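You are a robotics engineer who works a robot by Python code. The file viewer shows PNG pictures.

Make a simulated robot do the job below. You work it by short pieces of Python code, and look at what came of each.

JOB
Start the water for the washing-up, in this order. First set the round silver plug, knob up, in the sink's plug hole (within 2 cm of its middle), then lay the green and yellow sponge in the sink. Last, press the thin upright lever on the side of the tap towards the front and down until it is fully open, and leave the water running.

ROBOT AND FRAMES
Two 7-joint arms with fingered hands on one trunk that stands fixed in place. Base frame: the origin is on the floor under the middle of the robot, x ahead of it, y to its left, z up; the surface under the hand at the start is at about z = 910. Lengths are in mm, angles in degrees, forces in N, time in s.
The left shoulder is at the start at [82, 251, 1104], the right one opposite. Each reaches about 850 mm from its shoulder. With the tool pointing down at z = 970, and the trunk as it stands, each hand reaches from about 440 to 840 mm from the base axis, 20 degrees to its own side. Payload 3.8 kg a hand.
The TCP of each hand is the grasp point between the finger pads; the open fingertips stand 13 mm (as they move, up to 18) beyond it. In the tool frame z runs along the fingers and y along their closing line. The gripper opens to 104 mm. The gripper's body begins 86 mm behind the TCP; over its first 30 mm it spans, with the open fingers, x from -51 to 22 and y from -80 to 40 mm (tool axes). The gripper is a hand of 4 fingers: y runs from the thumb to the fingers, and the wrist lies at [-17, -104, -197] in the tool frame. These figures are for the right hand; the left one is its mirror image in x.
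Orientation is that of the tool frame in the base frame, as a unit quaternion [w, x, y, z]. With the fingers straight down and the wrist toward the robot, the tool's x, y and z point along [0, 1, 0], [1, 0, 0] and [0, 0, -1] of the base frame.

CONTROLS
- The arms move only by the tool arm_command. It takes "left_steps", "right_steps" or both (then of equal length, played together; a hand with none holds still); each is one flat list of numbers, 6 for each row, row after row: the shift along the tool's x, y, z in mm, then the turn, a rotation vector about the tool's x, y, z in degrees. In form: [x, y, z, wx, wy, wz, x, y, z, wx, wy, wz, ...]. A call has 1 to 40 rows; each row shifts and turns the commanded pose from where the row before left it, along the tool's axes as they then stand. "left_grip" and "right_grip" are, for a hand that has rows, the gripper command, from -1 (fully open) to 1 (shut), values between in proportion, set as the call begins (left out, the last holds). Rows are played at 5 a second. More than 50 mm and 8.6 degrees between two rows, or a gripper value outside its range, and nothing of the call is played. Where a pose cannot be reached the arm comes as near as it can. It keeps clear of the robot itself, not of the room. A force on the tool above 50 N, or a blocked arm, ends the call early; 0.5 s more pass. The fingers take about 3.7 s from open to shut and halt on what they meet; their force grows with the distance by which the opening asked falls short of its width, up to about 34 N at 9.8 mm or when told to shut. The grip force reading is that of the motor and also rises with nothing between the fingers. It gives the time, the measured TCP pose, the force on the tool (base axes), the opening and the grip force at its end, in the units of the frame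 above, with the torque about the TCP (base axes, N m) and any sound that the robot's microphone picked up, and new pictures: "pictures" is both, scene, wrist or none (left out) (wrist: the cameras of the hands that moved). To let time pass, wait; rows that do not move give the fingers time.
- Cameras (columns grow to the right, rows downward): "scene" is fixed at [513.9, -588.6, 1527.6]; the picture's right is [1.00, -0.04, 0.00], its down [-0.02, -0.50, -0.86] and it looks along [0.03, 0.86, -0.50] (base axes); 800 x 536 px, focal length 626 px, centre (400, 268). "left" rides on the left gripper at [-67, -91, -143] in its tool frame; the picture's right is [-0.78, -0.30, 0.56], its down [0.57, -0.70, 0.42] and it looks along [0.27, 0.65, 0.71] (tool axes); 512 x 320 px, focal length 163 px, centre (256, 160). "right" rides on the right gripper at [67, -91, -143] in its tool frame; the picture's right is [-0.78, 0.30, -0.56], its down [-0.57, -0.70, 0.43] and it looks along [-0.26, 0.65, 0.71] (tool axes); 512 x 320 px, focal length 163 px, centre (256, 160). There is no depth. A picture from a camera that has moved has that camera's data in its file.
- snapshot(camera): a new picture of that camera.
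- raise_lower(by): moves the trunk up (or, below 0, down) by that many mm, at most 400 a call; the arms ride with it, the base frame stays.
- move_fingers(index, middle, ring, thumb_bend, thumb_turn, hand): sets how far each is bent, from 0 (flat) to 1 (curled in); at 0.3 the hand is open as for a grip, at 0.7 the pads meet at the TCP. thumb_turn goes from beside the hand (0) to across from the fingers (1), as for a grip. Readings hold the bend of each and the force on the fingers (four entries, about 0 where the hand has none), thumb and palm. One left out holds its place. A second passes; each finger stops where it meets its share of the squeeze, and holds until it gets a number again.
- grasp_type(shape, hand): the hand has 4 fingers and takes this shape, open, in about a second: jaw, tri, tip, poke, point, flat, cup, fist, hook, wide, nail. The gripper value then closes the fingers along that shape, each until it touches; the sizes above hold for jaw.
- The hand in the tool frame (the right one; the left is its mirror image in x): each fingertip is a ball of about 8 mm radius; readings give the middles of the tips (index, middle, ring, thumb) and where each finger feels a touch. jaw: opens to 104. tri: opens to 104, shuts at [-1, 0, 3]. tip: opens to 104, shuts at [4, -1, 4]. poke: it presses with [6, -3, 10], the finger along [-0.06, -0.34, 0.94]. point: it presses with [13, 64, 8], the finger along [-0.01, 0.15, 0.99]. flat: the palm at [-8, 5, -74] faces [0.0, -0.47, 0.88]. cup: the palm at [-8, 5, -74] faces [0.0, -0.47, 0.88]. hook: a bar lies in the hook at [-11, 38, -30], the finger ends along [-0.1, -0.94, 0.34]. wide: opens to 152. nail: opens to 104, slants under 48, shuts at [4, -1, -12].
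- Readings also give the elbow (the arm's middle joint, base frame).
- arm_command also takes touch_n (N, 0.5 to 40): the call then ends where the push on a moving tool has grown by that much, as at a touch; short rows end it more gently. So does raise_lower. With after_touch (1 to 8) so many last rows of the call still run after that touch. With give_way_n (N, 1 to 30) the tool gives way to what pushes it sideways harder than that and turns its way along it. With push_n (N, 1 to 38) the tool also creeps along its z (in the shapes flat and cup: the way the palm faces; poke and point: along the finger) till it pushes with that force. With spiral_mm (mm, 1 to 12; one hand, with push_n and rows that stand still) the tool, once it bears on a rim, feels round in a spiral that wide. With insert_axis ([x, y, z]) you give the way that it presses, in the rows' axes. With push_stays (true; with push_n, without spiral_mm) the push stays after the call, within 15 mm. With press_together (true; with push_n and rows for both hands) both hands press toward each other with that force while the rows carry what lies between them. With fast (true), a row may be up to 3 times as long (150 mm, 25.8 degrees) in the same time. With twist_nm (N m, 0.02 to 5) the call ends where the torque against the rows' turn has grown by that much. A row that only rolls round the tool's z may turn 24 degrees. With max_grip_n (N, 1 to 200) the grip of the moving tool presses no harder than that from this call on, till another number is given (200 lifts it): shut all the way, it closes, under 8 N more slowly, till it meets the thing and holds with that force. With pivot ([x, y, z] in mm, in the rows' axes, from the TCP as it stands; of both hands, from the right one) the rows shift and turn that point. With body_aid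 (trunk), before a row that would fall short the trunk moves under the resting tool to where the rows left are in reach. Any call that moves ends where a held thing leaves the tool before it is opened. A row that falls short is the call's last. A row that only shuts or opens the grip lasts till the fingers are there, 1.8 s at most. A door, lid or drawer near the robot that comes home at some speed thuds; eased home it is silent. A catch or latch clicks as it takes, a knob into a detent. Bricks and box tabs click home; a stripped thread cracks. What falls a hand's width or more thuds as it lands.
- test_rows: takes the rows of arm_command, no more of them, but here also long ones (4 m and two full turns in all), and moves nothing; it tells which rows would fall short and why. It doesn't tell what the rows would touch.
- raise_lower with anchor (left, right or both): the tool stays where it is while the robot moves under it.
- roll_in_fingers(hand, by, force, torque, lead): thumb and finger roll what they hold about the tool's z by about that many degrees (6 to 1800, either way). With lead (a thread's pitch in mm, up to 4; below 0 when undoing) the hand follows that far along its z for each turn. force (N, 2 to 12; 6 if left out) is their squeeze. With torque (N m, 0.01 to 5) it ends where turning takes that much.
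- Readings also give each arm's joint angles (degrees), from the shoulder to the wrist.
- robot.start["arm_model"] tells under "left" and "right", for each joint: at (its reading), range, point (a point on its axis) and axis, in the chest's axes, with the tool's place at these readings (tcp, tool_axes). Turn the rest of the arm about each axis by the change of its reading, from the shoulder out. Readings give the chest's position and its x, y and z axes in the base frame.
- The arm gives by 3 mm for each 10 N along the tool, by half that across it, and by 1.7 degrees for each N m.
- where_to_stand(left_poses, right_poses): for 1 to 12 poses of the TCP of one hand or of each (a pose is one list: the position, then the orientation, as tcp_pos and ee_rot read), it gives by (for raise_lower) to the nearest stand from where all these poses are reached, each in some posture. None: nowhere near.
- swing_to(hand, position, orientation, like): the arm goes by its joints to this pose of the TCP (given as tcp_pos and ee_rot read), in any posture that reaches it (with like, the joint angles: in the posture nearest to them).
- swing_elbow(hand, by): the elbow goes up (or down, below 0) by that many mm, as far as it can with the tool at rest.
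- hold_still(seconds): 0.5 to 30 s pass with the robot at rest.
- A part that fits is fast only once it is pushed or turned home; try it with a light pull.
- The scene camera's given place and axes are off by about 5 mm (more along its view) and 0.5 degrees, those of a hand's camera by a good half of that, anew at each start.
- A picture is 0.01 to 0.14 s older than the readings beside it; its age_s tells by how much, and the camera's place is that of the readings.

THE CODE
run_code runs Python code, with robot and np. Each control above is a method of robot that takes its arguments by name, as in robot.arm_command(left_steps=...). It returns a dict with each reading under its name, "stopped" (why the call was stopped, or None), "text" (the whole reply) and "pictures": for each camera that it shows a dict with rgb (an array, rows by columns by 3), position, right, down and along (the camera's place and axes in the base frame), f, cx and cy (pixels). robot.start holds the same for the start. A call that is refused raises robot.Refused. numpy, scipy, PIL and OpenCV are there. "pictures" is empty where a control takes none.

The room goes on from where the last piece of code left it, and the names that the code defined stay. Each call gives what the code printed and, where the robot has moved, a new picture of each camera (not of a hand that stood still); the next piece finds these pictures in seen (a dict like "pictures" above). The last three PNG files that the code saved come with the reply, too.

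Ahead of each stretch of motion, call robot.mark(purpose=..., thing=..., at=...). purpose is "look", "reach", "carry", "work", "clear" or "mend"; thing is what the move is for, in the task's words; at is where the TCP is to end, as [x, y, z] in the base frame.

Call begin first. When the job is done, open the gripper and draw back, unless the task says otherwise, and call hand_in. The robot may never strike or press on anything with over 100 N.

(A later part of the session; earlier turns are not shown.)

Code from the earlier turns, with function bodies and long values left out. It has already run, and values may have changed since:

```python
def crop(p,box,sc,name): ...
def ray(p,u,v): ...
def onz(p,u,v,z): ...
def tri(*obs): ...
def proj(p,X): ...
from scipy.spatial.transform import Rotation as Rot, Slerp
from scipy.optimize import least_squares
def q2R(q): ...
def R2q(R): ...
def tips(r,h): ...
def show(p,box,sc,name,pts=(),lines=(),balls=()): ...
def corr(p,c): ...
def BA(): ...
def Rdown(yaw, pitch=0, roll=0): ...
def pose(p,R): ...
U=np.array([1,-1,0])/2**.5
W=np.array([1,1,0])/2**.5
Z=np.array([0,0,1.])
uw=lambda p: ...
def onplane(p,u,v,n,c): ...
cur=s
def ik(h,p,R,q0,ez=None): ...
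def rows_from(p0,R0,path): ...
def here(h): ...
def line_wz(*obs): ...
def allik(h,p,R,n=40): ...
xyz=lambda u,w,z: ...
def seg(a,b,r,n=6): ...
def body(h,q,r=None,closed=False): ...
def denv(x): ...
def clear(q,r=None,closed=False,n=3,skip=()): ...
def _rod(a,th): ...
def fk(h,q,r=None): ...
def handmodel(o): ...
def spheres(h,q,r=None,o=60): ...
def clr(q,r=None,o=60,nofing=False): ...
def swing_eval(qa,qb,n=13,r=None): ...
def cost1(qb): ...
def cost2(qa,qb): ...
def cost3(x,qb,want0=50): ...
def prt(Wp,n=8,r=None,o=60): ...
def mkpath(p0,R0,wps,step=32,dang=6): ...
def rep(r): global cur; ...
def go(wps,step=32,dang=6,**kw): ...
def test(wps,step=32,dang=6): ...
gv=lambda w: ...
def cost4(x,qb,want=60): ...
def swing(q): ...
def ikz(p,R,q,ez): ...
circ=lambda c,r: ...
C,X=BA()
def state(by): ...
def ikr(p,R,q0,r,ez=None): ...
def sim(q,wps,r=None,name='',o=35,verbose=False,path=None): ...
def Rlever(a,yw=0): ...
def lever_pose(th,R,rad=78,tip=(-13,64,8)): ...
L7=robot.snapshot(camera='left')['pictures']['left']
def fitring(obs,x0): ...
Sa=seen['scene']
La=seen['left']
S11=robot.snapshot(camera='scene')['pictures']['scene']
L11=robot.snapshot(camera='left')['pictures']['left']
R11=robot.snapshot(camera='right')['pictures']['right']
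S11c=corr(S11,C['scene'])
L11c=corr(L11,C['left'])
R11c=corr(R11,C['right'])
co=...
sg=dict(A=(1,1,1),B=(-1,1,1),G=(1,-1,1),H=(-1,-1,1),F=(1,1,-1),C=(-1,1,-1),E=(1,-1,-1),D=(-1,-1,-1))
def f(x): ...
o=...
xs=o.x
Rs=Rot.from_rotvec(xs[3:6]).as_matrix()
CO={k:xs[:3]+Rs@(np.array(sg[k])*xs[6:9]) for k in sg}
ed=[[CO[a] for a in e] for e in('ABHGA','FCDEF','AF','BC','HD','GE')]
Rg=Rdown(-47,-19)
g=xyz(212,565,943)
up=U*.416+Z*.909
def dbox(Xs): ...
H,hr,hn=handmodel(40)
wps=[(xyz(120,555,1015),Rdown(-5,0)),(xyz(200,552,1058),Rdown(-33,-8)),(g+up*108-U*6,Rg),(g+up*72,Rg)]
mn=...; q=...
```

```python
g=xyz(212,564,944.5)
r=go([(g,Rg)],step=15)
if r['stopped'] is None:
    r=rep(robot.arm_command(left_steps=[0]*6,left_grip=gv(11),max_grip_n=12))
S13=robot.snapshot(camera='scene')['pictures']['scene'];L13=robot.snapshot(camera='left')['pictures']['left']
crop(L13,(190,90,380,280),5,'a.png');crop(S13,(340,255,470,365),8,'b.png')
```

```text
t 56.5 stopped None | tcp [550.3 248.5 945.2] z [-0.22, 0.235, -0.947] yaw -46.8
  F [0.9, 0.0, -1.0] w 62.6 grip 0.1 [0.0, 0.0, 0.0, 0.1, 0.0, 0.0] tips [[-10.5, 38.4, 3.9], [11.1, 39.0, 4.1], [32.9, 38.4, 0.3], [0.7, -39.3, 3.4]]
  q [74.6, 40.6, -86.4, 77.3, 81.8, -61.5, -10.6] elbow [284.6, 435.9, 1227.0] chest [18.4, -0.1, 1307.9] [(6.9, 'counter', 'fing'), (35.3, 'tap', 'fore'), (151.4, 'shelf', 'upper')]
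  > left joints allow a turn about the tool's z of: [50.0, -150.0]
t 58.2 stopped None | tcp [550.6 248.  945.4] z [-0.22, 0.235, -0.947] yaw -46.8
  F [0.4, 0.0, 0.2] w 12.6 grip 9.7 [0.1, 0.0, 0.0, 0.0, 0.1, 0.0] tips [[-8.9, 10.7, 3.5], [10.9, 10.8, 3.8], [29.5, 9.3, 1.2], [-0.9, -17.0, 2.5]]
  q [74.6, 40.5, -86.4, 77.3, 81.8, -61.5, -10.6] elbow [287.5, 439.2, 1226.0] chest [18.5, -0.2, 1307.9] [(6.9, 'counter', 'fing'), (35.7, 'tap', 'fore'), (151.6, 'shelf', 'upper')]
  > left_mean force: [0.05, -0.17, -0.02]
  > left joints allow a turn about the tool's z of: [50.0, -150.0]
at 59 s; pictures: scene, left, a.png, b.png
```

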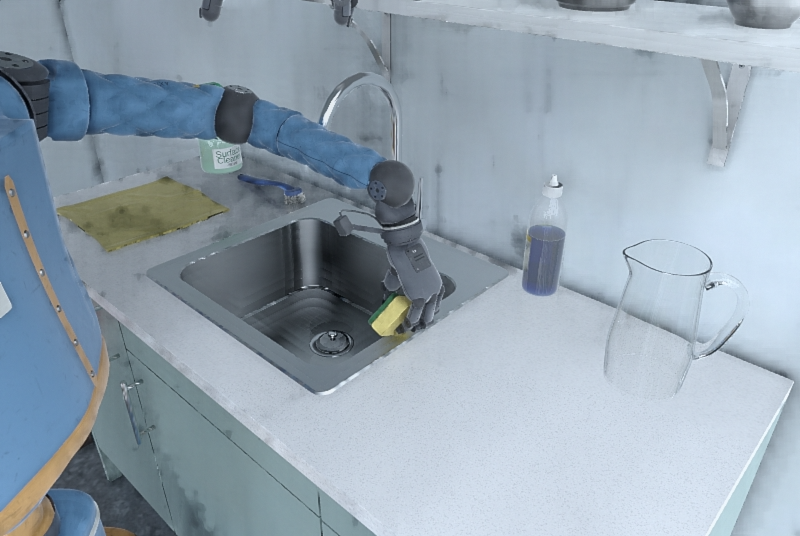

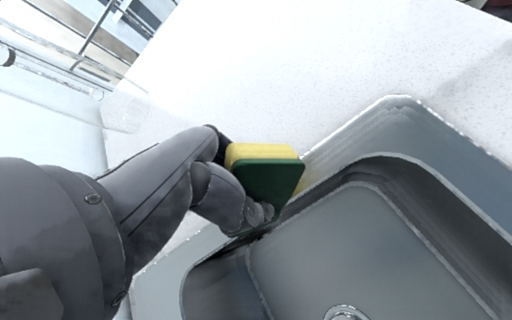

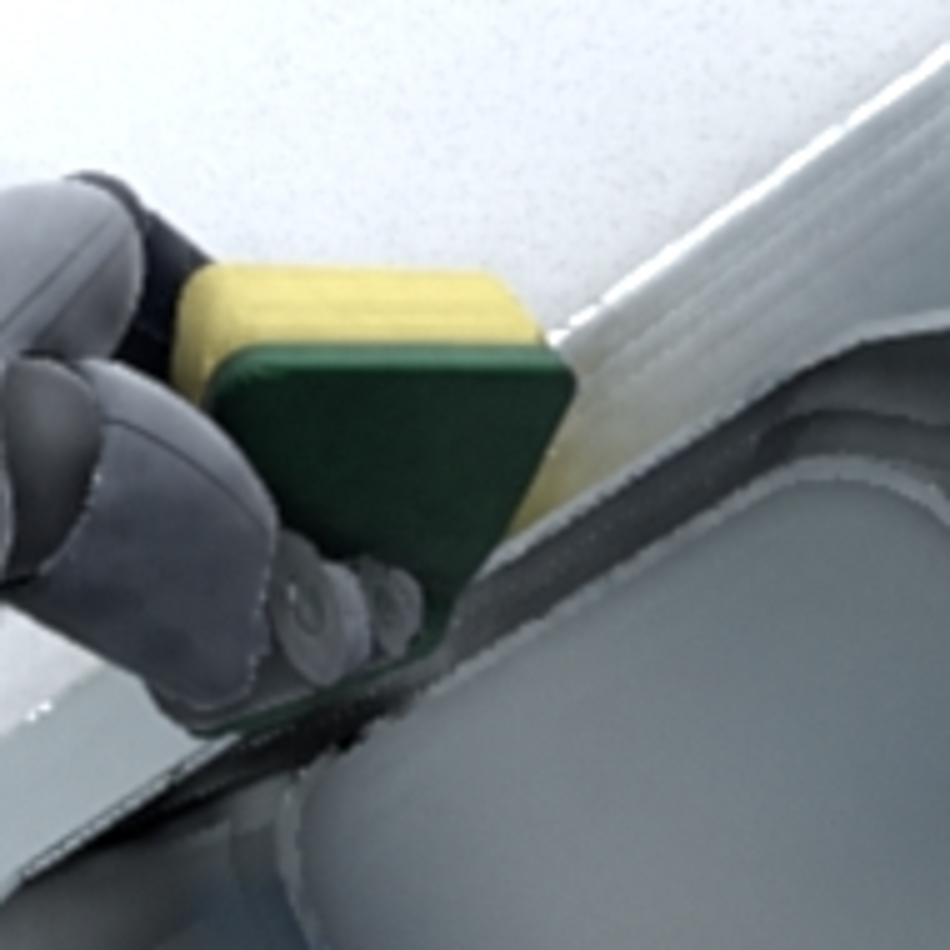

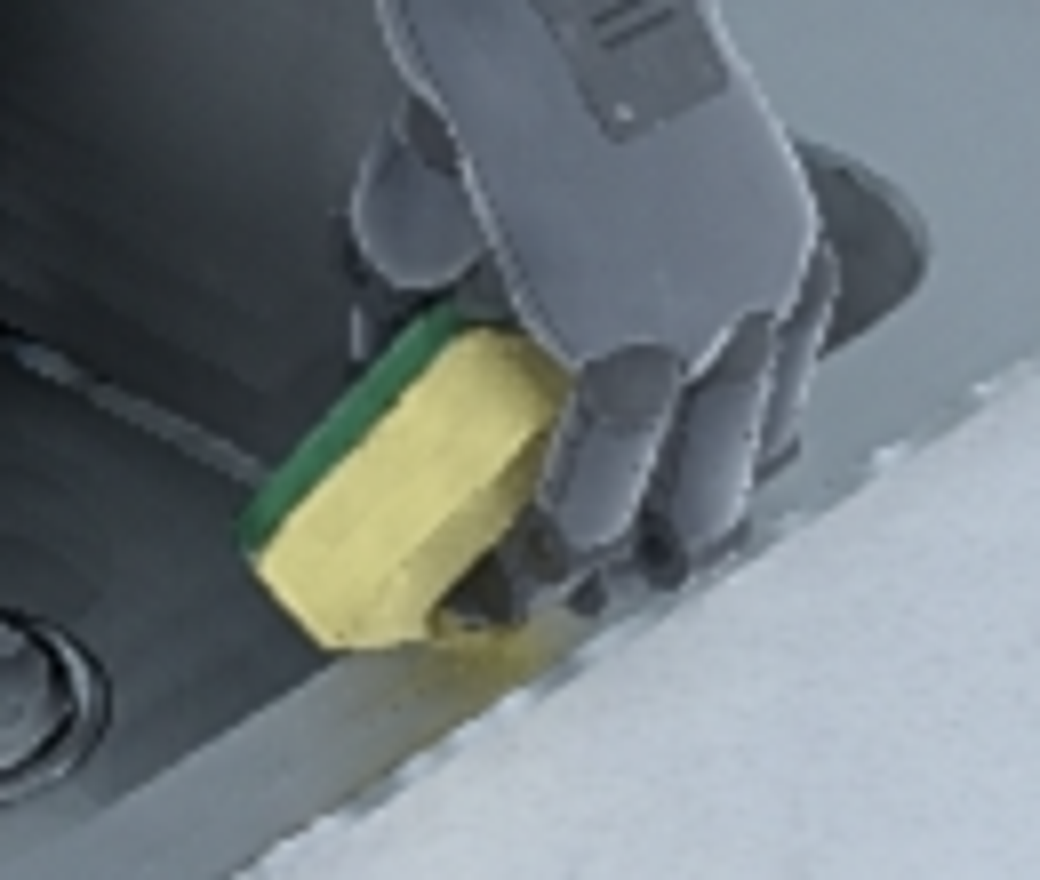

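```python
p,R=here('left');tg=p+U*32-Z*0.5
robot.mark(purpose='mend',thing='green and yellow sponge',at=[float(a) for a in tg])
r=go([(tg,R)],step=5,touch_n=12)
S14=robot.snapshot(camera='scene')['pictures']['scene'];L14=robot.snapshot(camera='left')['pictures']['left']
crop(L14,(190,90,380,280),5,'a.png');show(corr(S14,C['scene']),(350,270,470,370),9,'b.png',pts=[CO['D'],CO['D']+U*32])
```

```text
t 61.1 stopped None | tcp [572.7 226.  945.4] z [-0.225, 0.24, -0.944] yaw -47.3
  F [-2.5, 2.6, 0.8] w 9.1 grip 0.7 [0.0, 0.0, 0.0, 0.0, 0.0, 0.0] tips [[-7.4, 12.2, 3.8], [10.9, 11.2, 5.4], [30.0, 5.9, 0.6], [-0.4, -21.5, 4.0]]
  q [75.0, 34.7, -85.8, 70.2, 82.4, -62.4, -12.7] elbow [302.8, 412.1, 1226.3] chest [18.3, 0.1, 1307.9] [(6.1, 'counter', 'fing'), (49.4, 'tap', 'fore'), (158.7, 'shelf', 'upper')]
  > left joints allow a turn about the tool's z of: [40.0, -130.0]
at 62 s; pictures: scene, left, a.png, b.png
```

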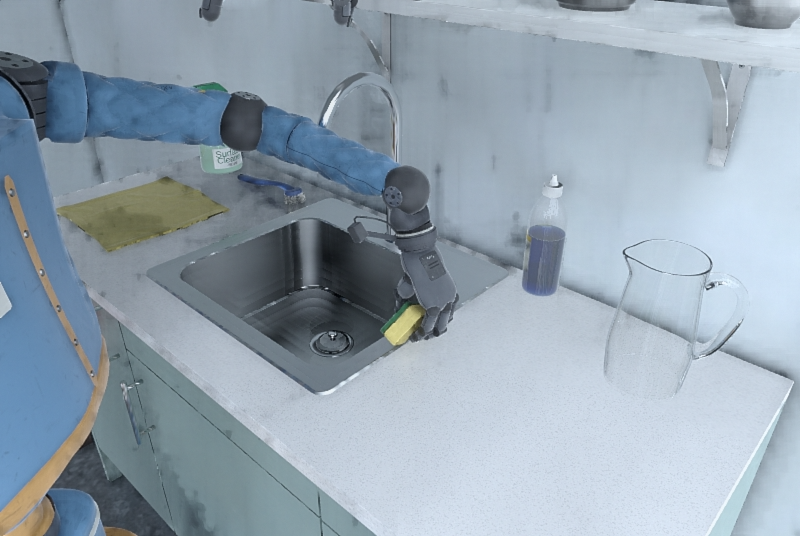

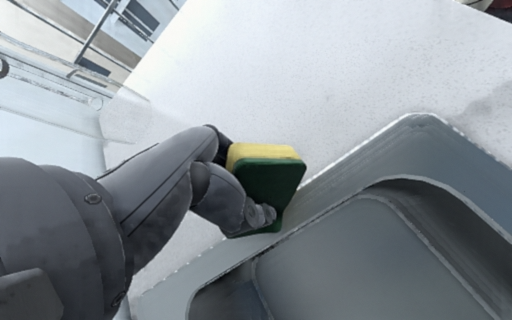

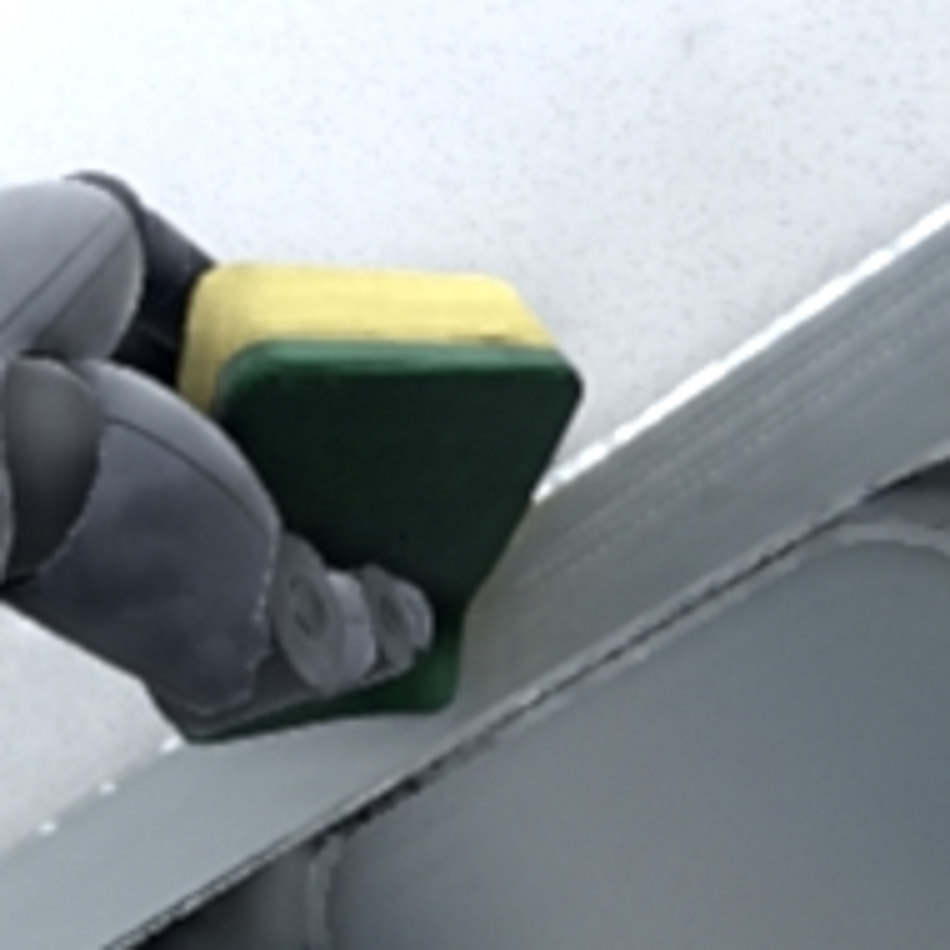

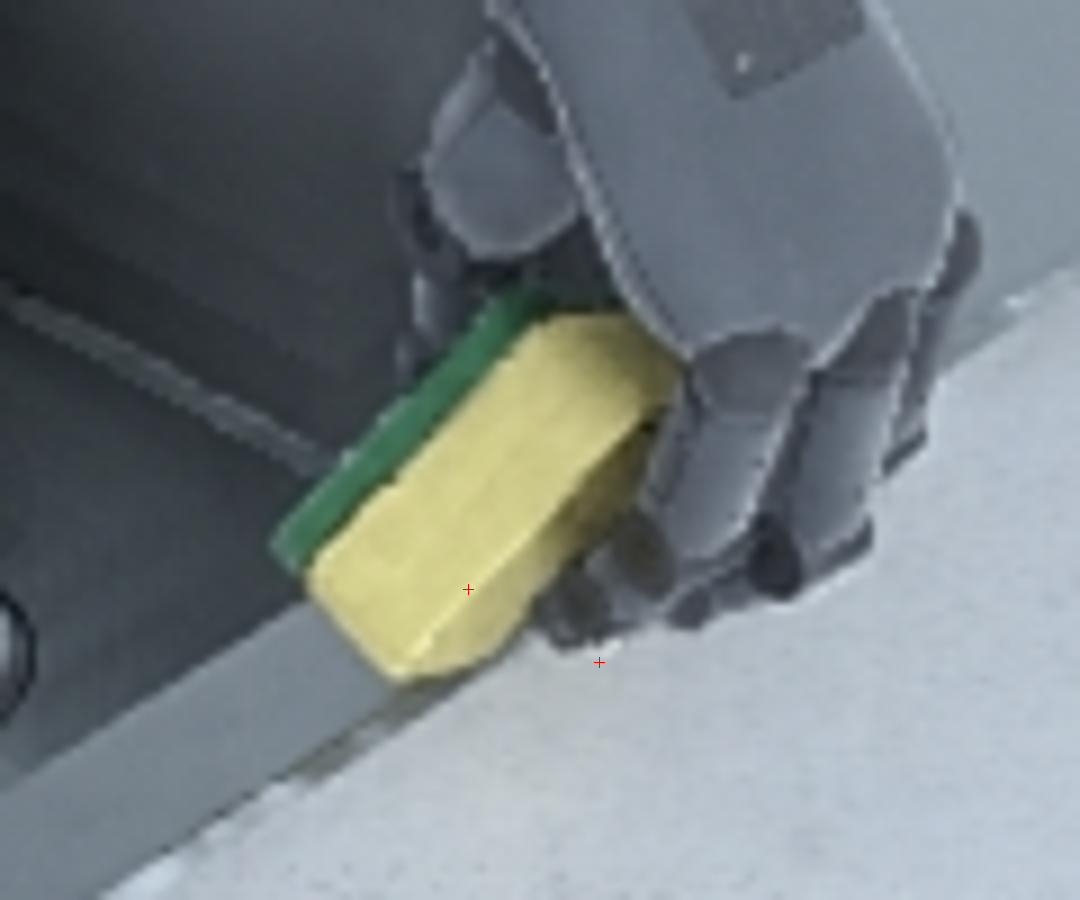

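```python
print('H before',uw(onz(corr(L13,C['left']),277,220,915)),'H now',uw(onz(corr(L14,C['left']),279.5,231.5,915)))
p,R=here('left');tg=p+U*28
robot.mark(purpose='mend',thing='green and yellow sponge',at=[float(a) for a in tg])
r=go([(tg,R)],step=4,touch_n=12,left_grip=gv(5),max_grip_n=14)
S15=robot.snapshot(camera='scene')['pictures']['scene'];L15=robot.snapshot(camera='left')['pictures']['left']
crop(L15,(190,90,380,280),5,'a.png');show(corr(S15,C['scene']),(350,270,470,370),9,'b.png',pts=[CO['D'],CO['D']+U*60])
```

```text
H before [184.  572.5 915. ] H now [200.3 575.1 915. ]
t 65.6 stopped None | tcp [593.  204.2 945.6] z [-0.216, 0.244, -0.945] yaw -47.4
  F [-1.3, 0.1, -0.1] w 4.4 grip 1.0 [0.0, 0.0, 0.0, 0.0, 0.0, 0.1] tips [[-7.6, 10.3, 5.0], [10.8, 7.7, 4.1], [29.8, 4.7, 1.1], [0.2, -20.6, 4.1]]
  q [75.4, 28.7, -85.1, 62.5, 82.7, -62.8, -14.6] elbow [320.1, 381.3, 1223.5] chest [18.6, -0.3, 1307.9] [(6.2, 'counter', 'fing'), (65.6, 'tap', 'fore'), (163.1, 'jug', 'fing')]
  > left joints allow a turn about the tool's z of: [30.0, -120.0]
at 66 s; pictures: scene, left, a.png, b.png
```

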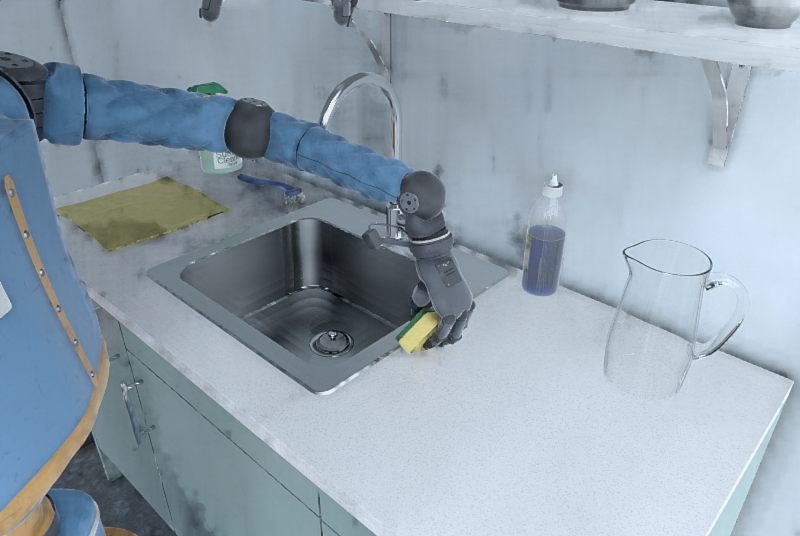

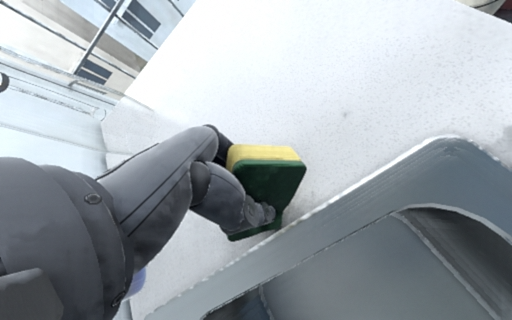

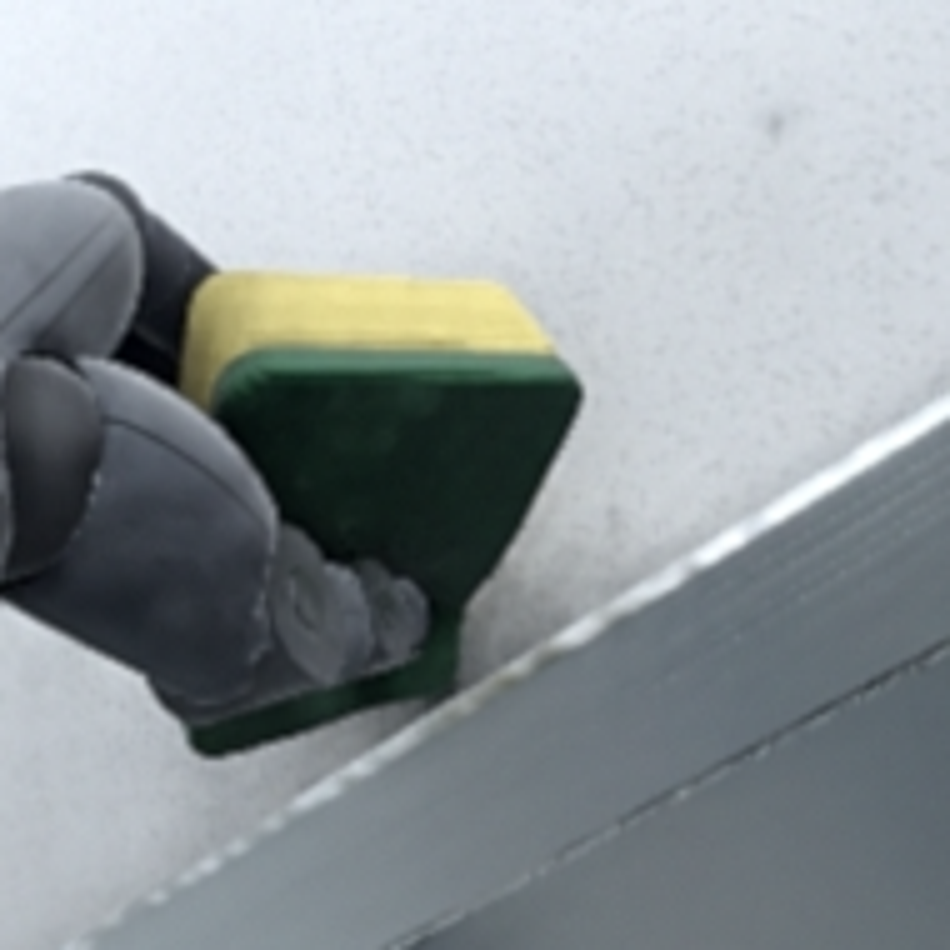

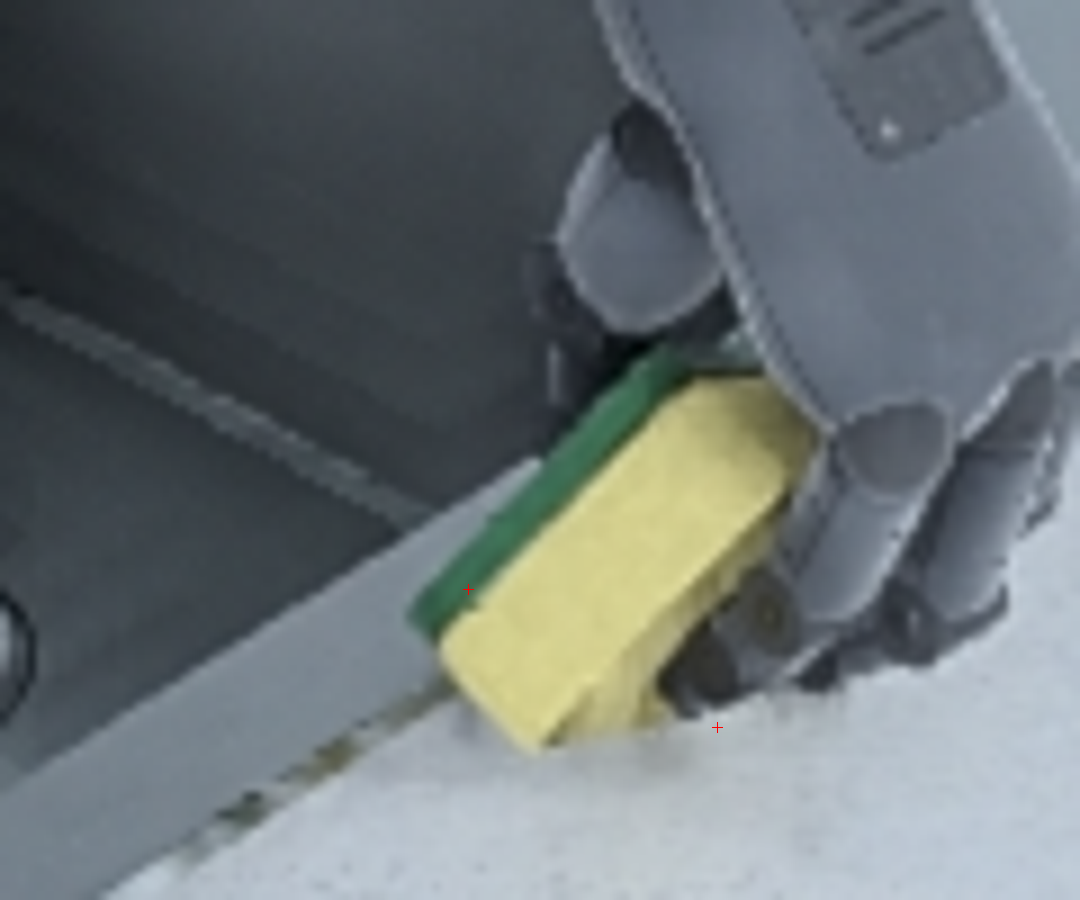

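```python
p,R=here('left');tg=p+U*24+Z*42
robot.mark(purpose='mend',thing='green and yellow sponge',at=[float(a) for a in tg])
r=go([(p+U*16+Z*2,R),(p+U*23+Z*18,R),(tg,R)],step=9)
S16=robot.snapshot(camera='scene')['pictures']['scene'];L16=robot.snapshot(camera='left')['pictures']['left'];R16=robot.snapshot(camera='right')['pictures']['right']
crop(L16,(190,90,380,280),5,'a.png');crop(S16,(370,265,490,375),9,'b.png')
```

```text
t 67.8 stopped None | tcp [609.  187.4 988.1] z [-0.216, 0.244, -0.945] yaw -47.4
  F [0.5, -0.4, 0.2] w 2.5 grip 0.3 [0.0, 0.0, 0.0, 0.0, 0.0, 0.0] tips [[-7.6, 10.3, 5.0], [10.8, 7.7, 4.1], [30.6, 3.2, 1.5], [-1.0, -22.0, 4.5]]
  q [80.4, 25.5, -85.6, 59.1, 85.5, -66.4, -14.8] elbow [330.9, 364.1, 1243.7] chest [18.8, -0.6, 1307.5] [(48.7, 'counter', 'fing'), (81.6, 'tap', 'fore'), (135.5, 'shelf', 'fore')]
  > left joints allow a turn about the tool's z of: [30.0, -120.0]
at 68 s; pictures: scene, left, a.png, b.png
```

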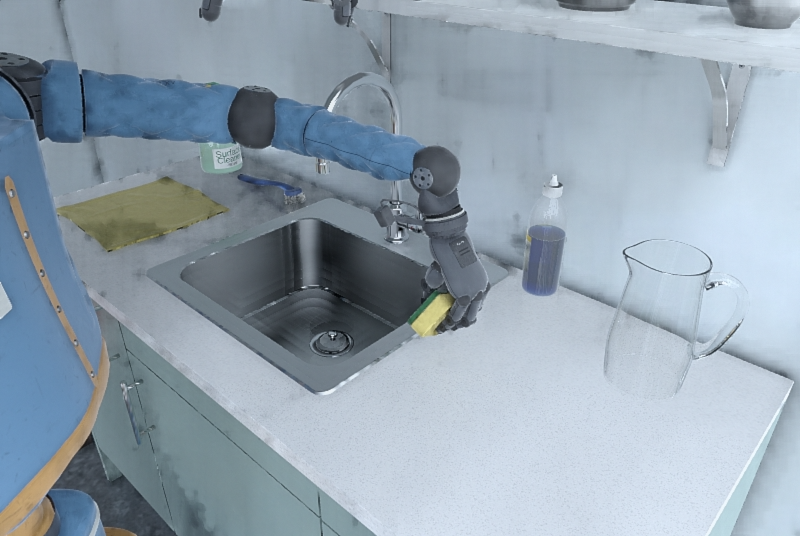

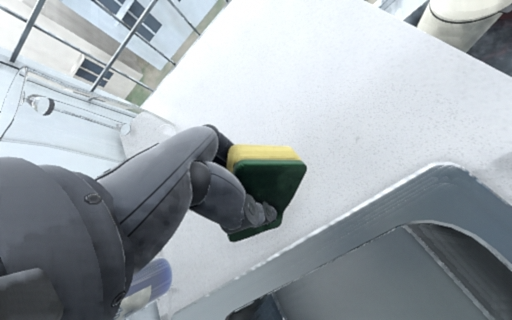

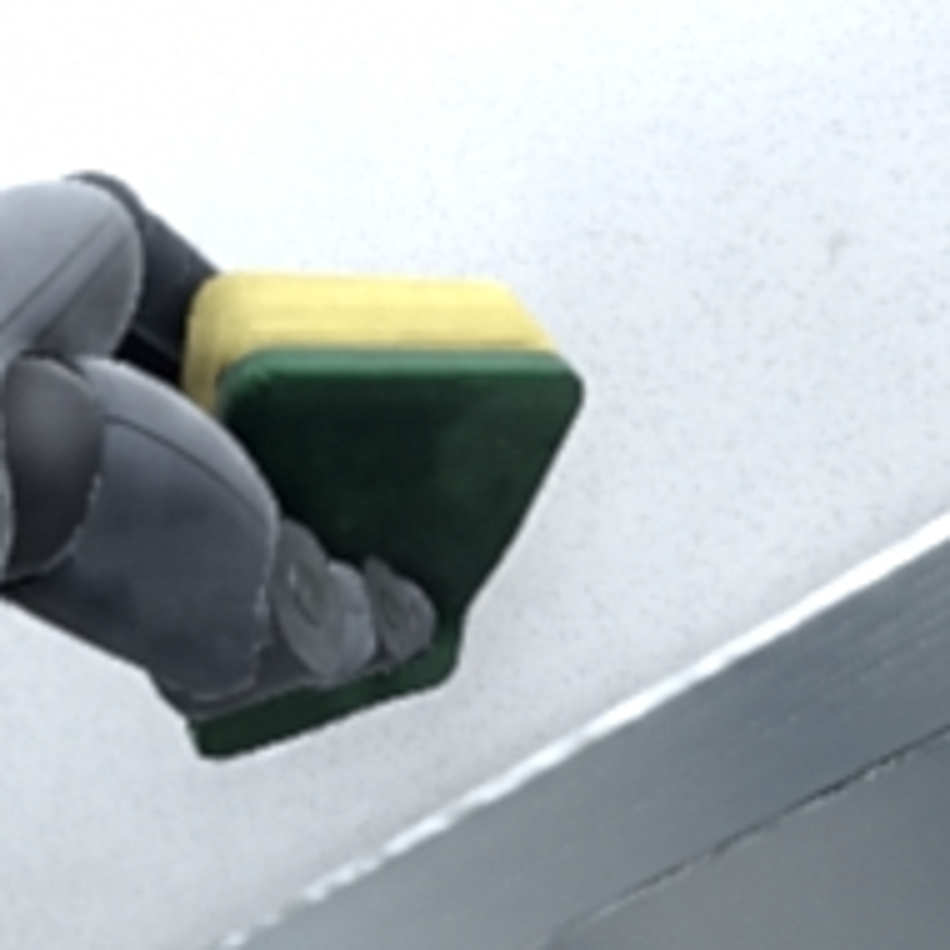

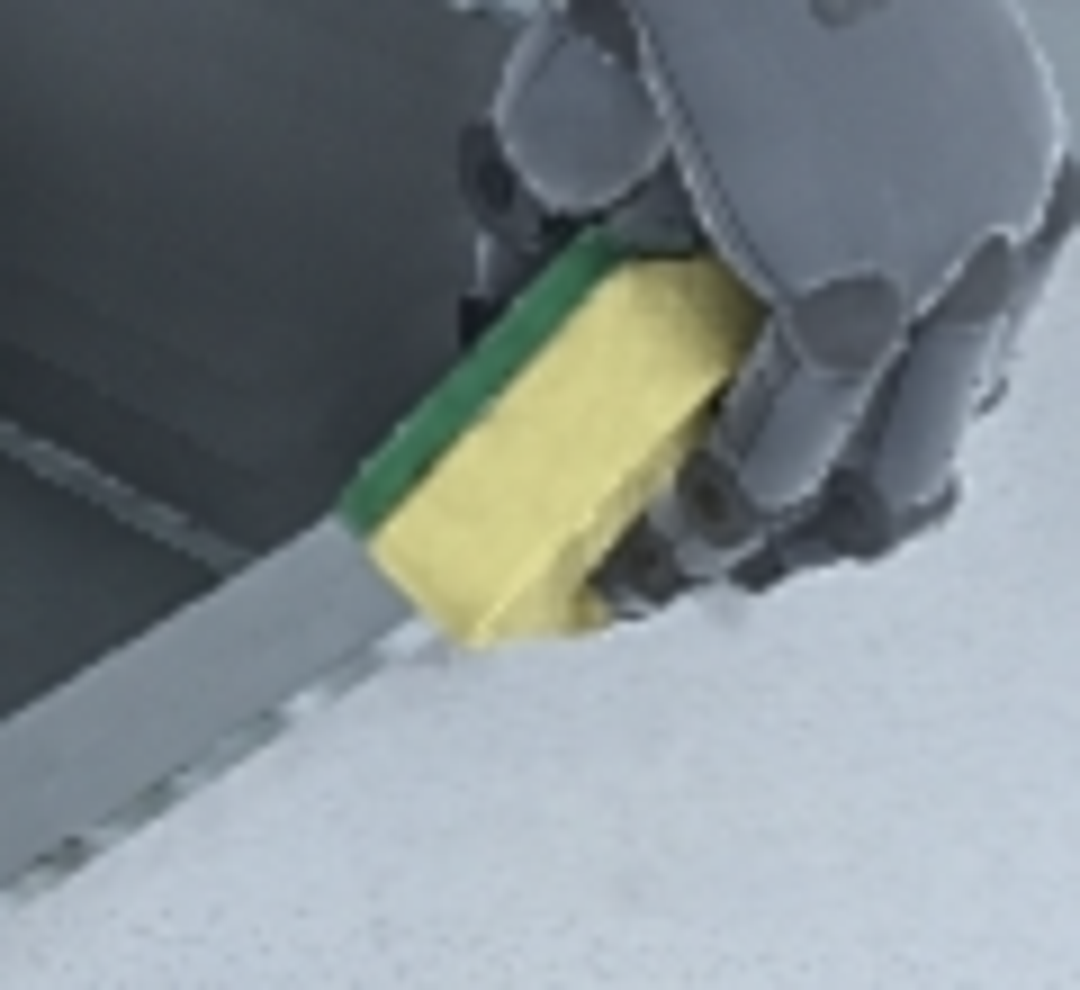

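```python
pg=np.array([550.6,248,945.4]);CT=np.array([Rg.T@(v-pg) for v in CO.values()]);print(dict(zip(CO,CT.round(0).tolist())))
for yaw,pit,rol,uu,ww in((-45,-30,34,75,650),(-30,-30,34,75,650),(-30,-30,34,75,635),(-20,-30,34,72,630)):
    Rl=Rdown(yaw,pit,rol);low=(CT@Rl.T)[:,2].min();tl=xyz(uu,ww,740-low+1)
    print(yaw,pit,rol,'tcp',uw(tl),'n',uw(Rl@Rg.T@Rs[:,2]).round(2).tolist(),'corners',[uw(tl+Rl@c).round().tolist() for c in CT[[5,7,0,6]]],'nail',(tl+Rl@np.array([-13,15,13]))[2].round(),(tl+Rl@np.array([-13,31,13.3]))[2].round(),'cam',uw(tl+Rl@np.array([-67,-91,-143])))
    wps=[(xyz(200,565,1005),Rdown(-42,-12,8)),(xyz(95,585,960),Rdown(yaw-3,-15,20)),(xyz(uu,ww-15,870),Rdown(yaw,-25,30)),(tl+Z*22,Rl)]
    sim(np.array(cur['left_joint angles']),wps+[(tl,Rl)])
    print(np.array([min(denv(p+R@c)['counter'] for c in CT) for p,R in mkpath(*here('left'),wps,step=28)]))
```

```text
{'A': [-24.0, -9.0, -68.0], 'B': [-61.0, -14.0, -21.0], 'G': [48.0, -12.0, -11.0], 'H': [11.0, -18.0, 36.0], 'F': [-25.0, 19.0, -65.0], 'C': [-62.0, 13.0, -18.0], 'E': [47.0, 15.0, -8.0], 'D': [10.0, 10.0, 38.0]}
-45 -30 34 tcp [ 75.  650.  768.6] n [0.81, 0.03, -0.58] corners [[77.0, 588.0, 745.0], [70.0, 680.0, 741.0], [89.0, 592.0, 810.0], [105.0, 684.0, 790.0]] nail 745.0 737.0 cam [ 36.7 514.5 884.3]
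   q [ 58.1  44.1 -99.8  72.   35.4 -41.6  -1.4] elbow [ 240.9  452.  1162.3] err 0.0 lim 35 [(25.0, 'tap', 'fore'), (30.6, 'counter', 'palm'), (125.1, 'shelf', 'upper')]
[40.4 46.6 51.9 54.4 54.9 53.2 60.8 74.5 86.5 89.  83.2 74.8 72.4 72.9 56.8 37.3 28. ]
-30 -30 34 tcp [ 75.  650.  768.6] n [0.78, 0.24, -0.58] corners [[93.0, 591.0, 745.0], [63.0, 678.0, 741.0], [103.0, 598.0, 810.0], [95.0, 691.0, 790.0]] nail 745.0 737.0 cam [ 73.1 509.2 884.3]
   q [  59.4   39.9 -100.5   67.5   38.   -48.8   10.2] elbow [ 255.8  433.3 1159.1] err 0.0 lim 34 [(28.1, 'tap', 'fore'), (28.6, 'counter', 'palm'), (125.1, 'shelf', 'upper')]
[40.4 46.6 51.9 54.4 54.9 53.7 62.9 75.9 75.2 75.4 75.6 62.9 59.6 59.8 56.8 37.3 28. ]
-30 -30 34 tcp [ 75.  635.  768.6] n [0.78, 0.24, -0.58] corners [[93.0, 576.0, 745.0], [63.0, 663.0, 741.0], [103.0, 583.0, 810.0], [95.0, 676.0, 790.0]] nail 745.0 737.0 cam [ 73.1 494.2 884.3]
   q [  59.1   40.6 -100.7   71.1   36.   -50.9   13.2] elbow [ 253.   436.5 1159.1] err 0.0 lim 34 [(28.6, 'counter', 'palm'), (37.0, 'tap', 'fore'), (125.0, 'shelf', 'upper')]
[40.3 46.5 51.7 54.3 55.  53.7 62.3 76.7 75.5 74.4 75.4 62.1 59.6 60.2 55.9 36.9 28. ]
-20 -30 34 tcp [ 72.  630.  768.6] n [0.72, 0.37, -0.58] corners [[100.0, 575.0, 745.0], [55.0, 655.0, 741.0], [109.0, 583.0, 810.0], [85.0, 674.0, 790.0]] nail 745.0 737.0 cam [ 94.6 491.  884.3]
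   q [  59.5   38.5 -100.6   68.8   38.3  -55.7   20.4] elbow [ 259.7  426.7 1156.9] err 0.0 lim 35 [(28.9, 'counter', 'palm'), (40.9, 'tap', 'fore'), (125.5, 'shelf', 'upper')]
[40.3 46.5 51.7 54.3 55.  54.  63.5 72.6 68.  65.  68.5 57.8 55.9 56.8 55.8 36.9 28. ]
at 68 s; pictures: none, as the robot has not moved
```

```python
Rl=Rdown(-28,-30,34);tl=xyz(70,618,768)
wps=[(xyz(200,555,1005),Rdown(-40,-10,8)),(xyz(90,570,955),Rdown(-30,-15,18)),(xyz(70,600,865),Rdown(-28,-25,29)),(tl+Z*24,Rl)]
sim(np.array(cur['left_joint angles']),wps+[(tl,Rl)])
robot.mark(purpose='carry',thing='green and yellow sponge',at=[float(a) for a in tl])
r=go(wps,step=26,dang=5)
S17=robot.snapshot(camera='scene')['pictures']['scene'];L17=robot.snapshot(camera='left')['pictures']['left']
crop(L17,(170,90,400,320),4,'a.png');crop(S17,(290,230,450,380),6,'b.png');print(uw(here('left')[0]))
```

```text
q [  58.8   41.4 -101.3   74.8   34.2  -53.8   17.9] elbow [ 250.   440.  1159.1] err 0.0 lim 32 [(32.2, 'counter', 'cam'), (47.0, 'tap', 'fore'), (126.8, 'shelf', 'upper')]
t 71.8 stopped None | tcp [484.9 388.  791.9] z [-0.11, 0.689, -0.716] yaw -28.1
  F [-0.5, 0.1, -0.5] w 2.5 grip 1.3 [0.0, 0.0, 0.0, 0.1, 0.0, 0.1] tips [[-7.6, 10.3, 5.0], [10.8, 7.7, 4.1], [30.6, 3.2, 1.5], [-1.0, -22.0, 4.5]]
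  q [61.4, 44.2, -101.3, 80.9, 35.5, -57.7, 17.5] elbow [246.3, 454.3, 1173.9] chest [18.2, 0.0, 1307.8] [(12.8, 'counter', 'fing'), (57.9, 'tap', 'fore'), (205.3, 'shelf', 'upper')]
  > left joints allow a turn about the tool's z of: [70.0, -110.0]
[ 68.5 617.2 791.9]
at 72 s; pictures: scene, left, a.png, b.png
```

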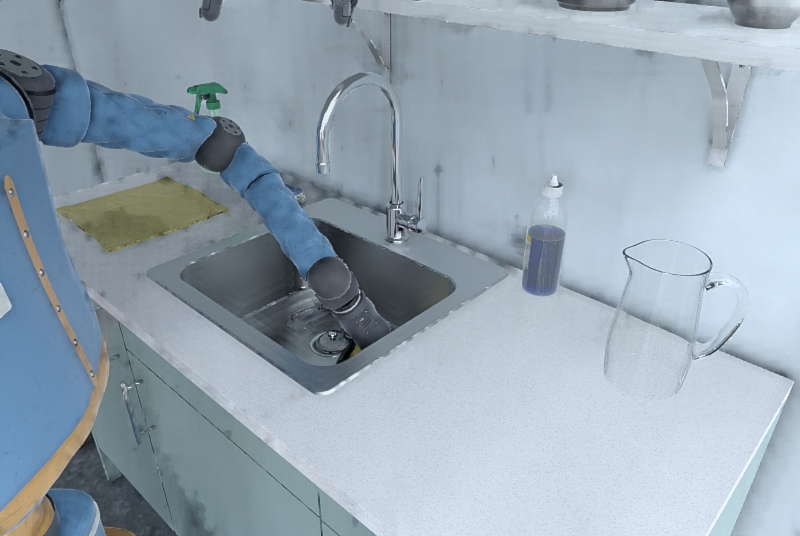

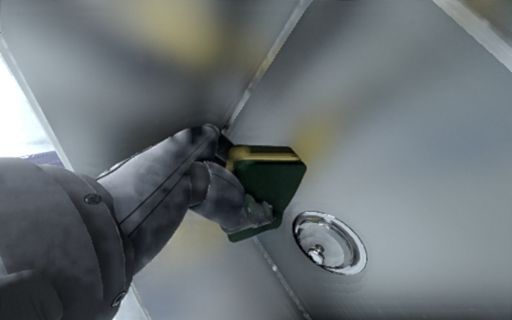

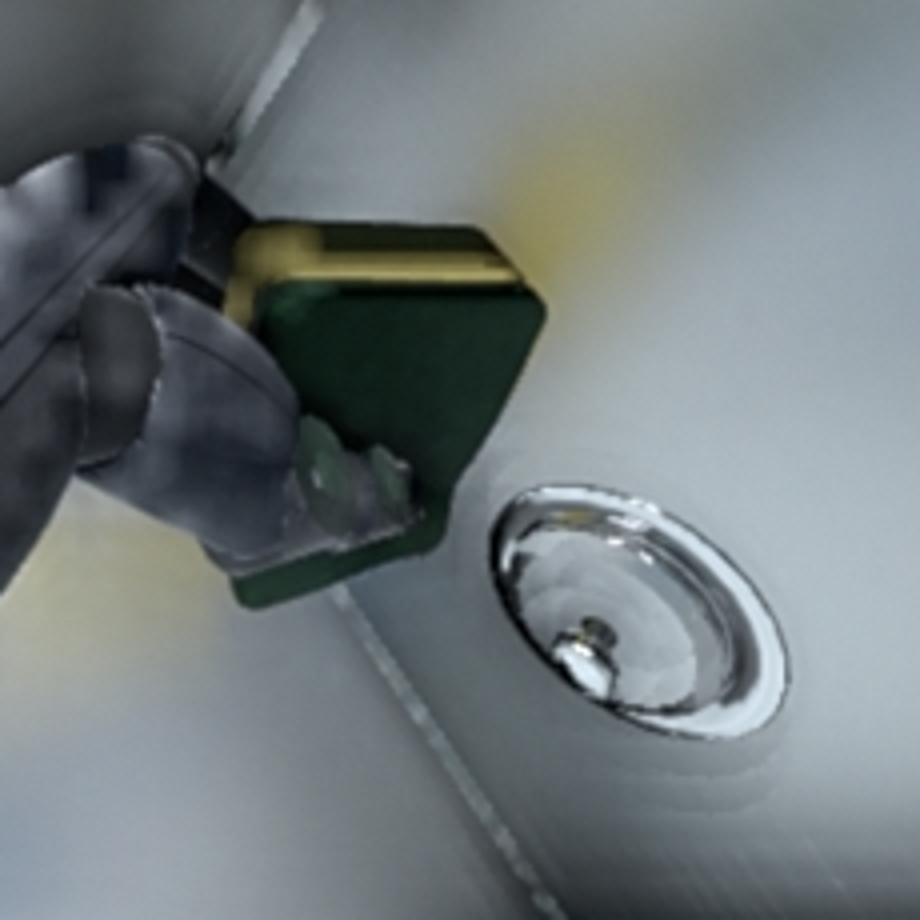

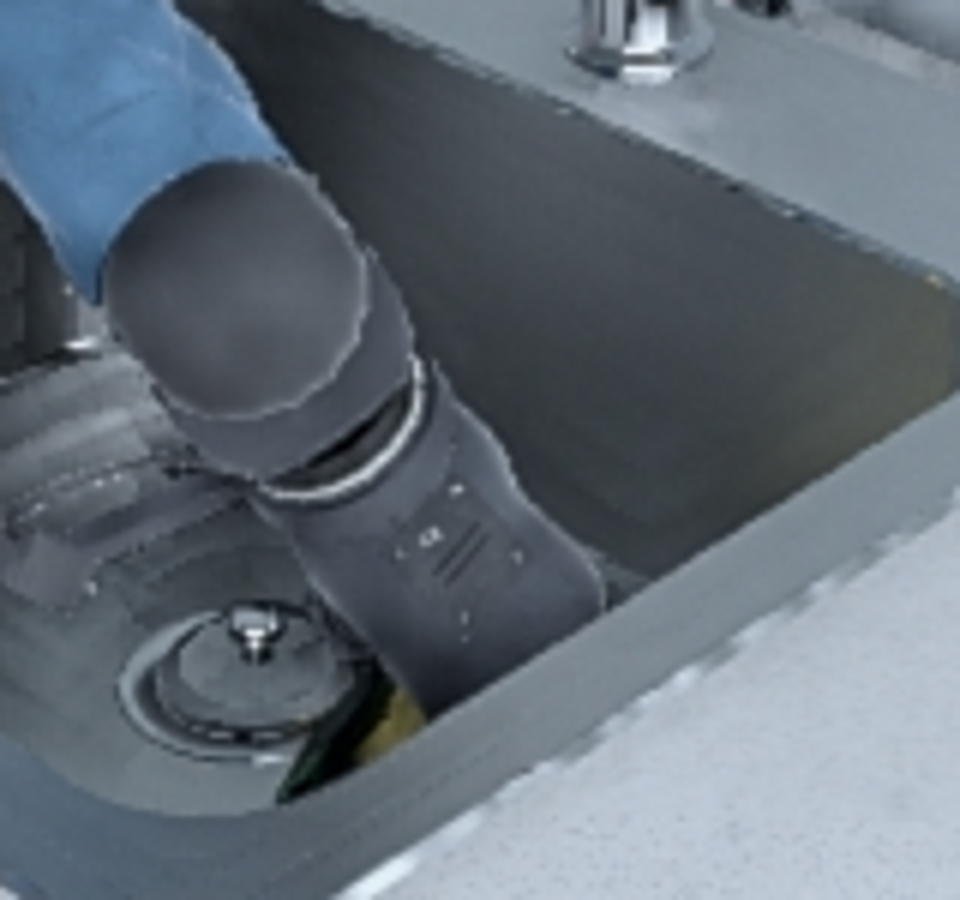

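```python
p,R=here('left')
r=go([(xyz(68,618,769),R)],step=5,touch_n=2.5)
p,R=here('left')
robot.mark(purpose='clear',thing='green and yellow sponge',at=[float(a) for a in p+U*22+Z*85])
up1=list(R.T@np.array([0,0,1.0]))+[0,0,0]
rep(robot.arm_command(left_steps=[float(a) for a in up1*5],left_grip=gv(42)))
La=robot.snapshot(camera='left')['pictures']['left']
wps=[(p+U*18+Z*45,Rdown(-26,-20,30)),(p+U*24+Z*85-W*5,Rdown(-20,-12,26))]
sim(np.array(cur['left_joint angles']),wps)
go(wps,step=12,dang=3)
S18=robot.snapshot(camera='scene')['pictures']['scene'];L18=robot.snapshot(camera='left')['pictures']['left']
crop(La,(170,90,400,320),3,'a.png');crop(L18,(170,90,400,320),4,'b.png')
```

```text
t 73.5 stopped None | tcp [484.7 389.6 769.1] z [-0.11, 0.689, -0.716] yaw -28.1
  F [0.4, 0.2, 0.7] w 2.5 grip 0.6 [0.1, 0.1, 0.0, 0.1, 0.0, 0.0] tips [[-7.6, 10.3, 5.0], [10.8, 7.7, 4.1], [30.6, 3.2, 1.5], [-1.0, -22.0, 4.5]]
  q [59.1, 41.9, -101.2, 76.2, 34.4, -54.9, 17.8] elbow [249.3, 446.1, 1160.1] chest [18.1, 0.0, 1307.8] [(-9.2, 'counter', 'fing'), (66.4, 'tap', 'fore'), (207.3, 'bottle', 'fing')]
  > left joints allow a turn about the tool's z of: [60.0, -100.0]
t 75.8 stopped None | tcp [485.2 388.5 774.5] z [-0.109, 0.69, -0.716] yaw -28.0
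  F [-0.8, -1.0, 1.0] w 42.0 grip 0.1 [0.1, 0.0, 0.0, 0.0, 0.0, 0.1] tips [[-9.5, 29.1, 4.2], [10.4, 29.3, 3.0], [31.8, 29.1, -0.7], [0.8, -29.8, 3.0]]
  q [60.5, 42.4, -102.7, 77.6, 35.0, -55.3, 18.6] elbow [252.0, 447.3, 1165.2] chest [18.1, 0.0, 1307.7] [(-4.0, 'counter', 'fing'), (63.8, 'tap', 'fore'), (208.4, 'bottle', 'fing')]
  > left joints allow a turn about the tool's z of: [70.0, -110.0]
   q [ 61.8  54.7 -94.5  95.4  29.1 -54.4  36.2] elbow [ 214.9  495.2 1199.4] err 0.0 lim 45 [(25.6, 'counter', 'palm'), (48.1, 'tap', 'fore'), (181.2, 'shelf', 'upper')]
t 78.2 stopped None | tcp [498.  369.2 852.9] z [-0.03, 0.474, -0.88] yaw -19.8
  F [0.1, 0.0, 0.0] w 42.0 grip 0.0 [0.0, 0.0, 0.0, 0.1, 0.0, 0.0] tips [[-9.5, 29.1, 4.2], [10.4, 29.3, 3.0], [31.8, 29.1, -0.7], [0.8, -29.8, 3.0]]
  q [60.9, 54.9, -93.1, 96.5, 28.7, -55.8, 36.4] elbow [213.0, 494.3, 1197.2] chest [17.0, 1.4, 1305.7] [(11.6, 'counter', 'fing'), (50.9, 'tap', 'fore'), (184.7, 'shelf', 'upper')]
  > left joints allow a turn about the tool's z of: [120.0, -160.0]
at 78 s; pictures: scene, left, a.png, b.png
```

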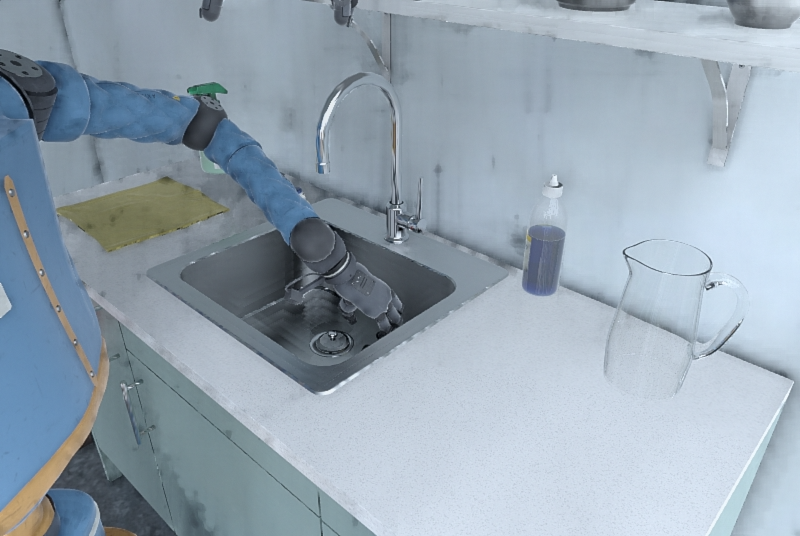

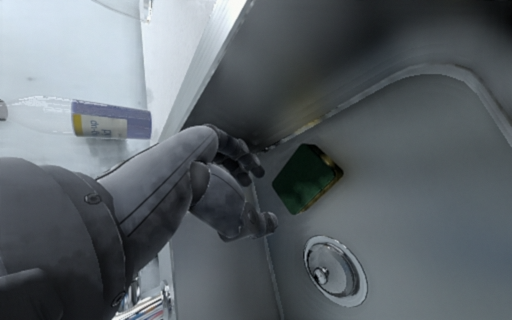

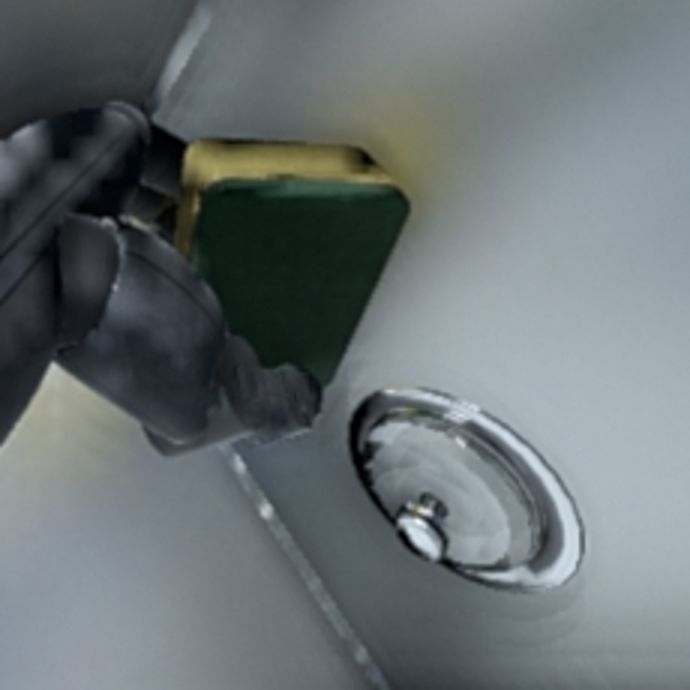

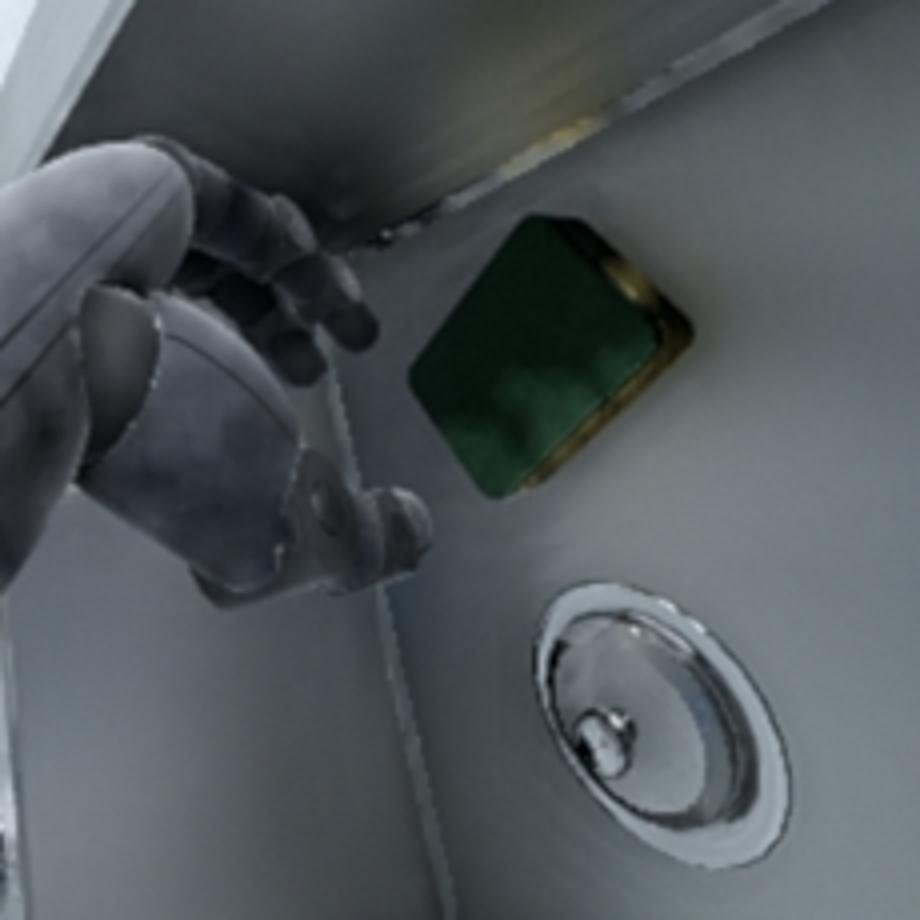

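```python
L18c=corr(L18,C['left'])
for u,v in((535,210),(408,378),(495,502),(665,335)): print('sponge',uw(onz(L18c,170+u/4,90+v/4,766)))
lt=X['lever'];print(uw(lt));ll=[[lt,lt-Z*100]]
show(corr(L7,C['left']),(40,0,170,125),7,'a.png',lines=ll)
show(corr(S18,C['scene']),(375,165,445,255),11,'b.png',lines=ll)
show(R11c,(0,55,70,125),12,'c.png',lines=ll)
```

```text
sponge [147.7 591.4 766. ]
sponge [105.2 673.9 766. ]
sponge [ 50.5 645.3 766. ]
sponge [ 93.4 562.6 766. ]
[  35.6  817.  1063.7]
at 78 s; pictures: a.png, b.png, c.png
```

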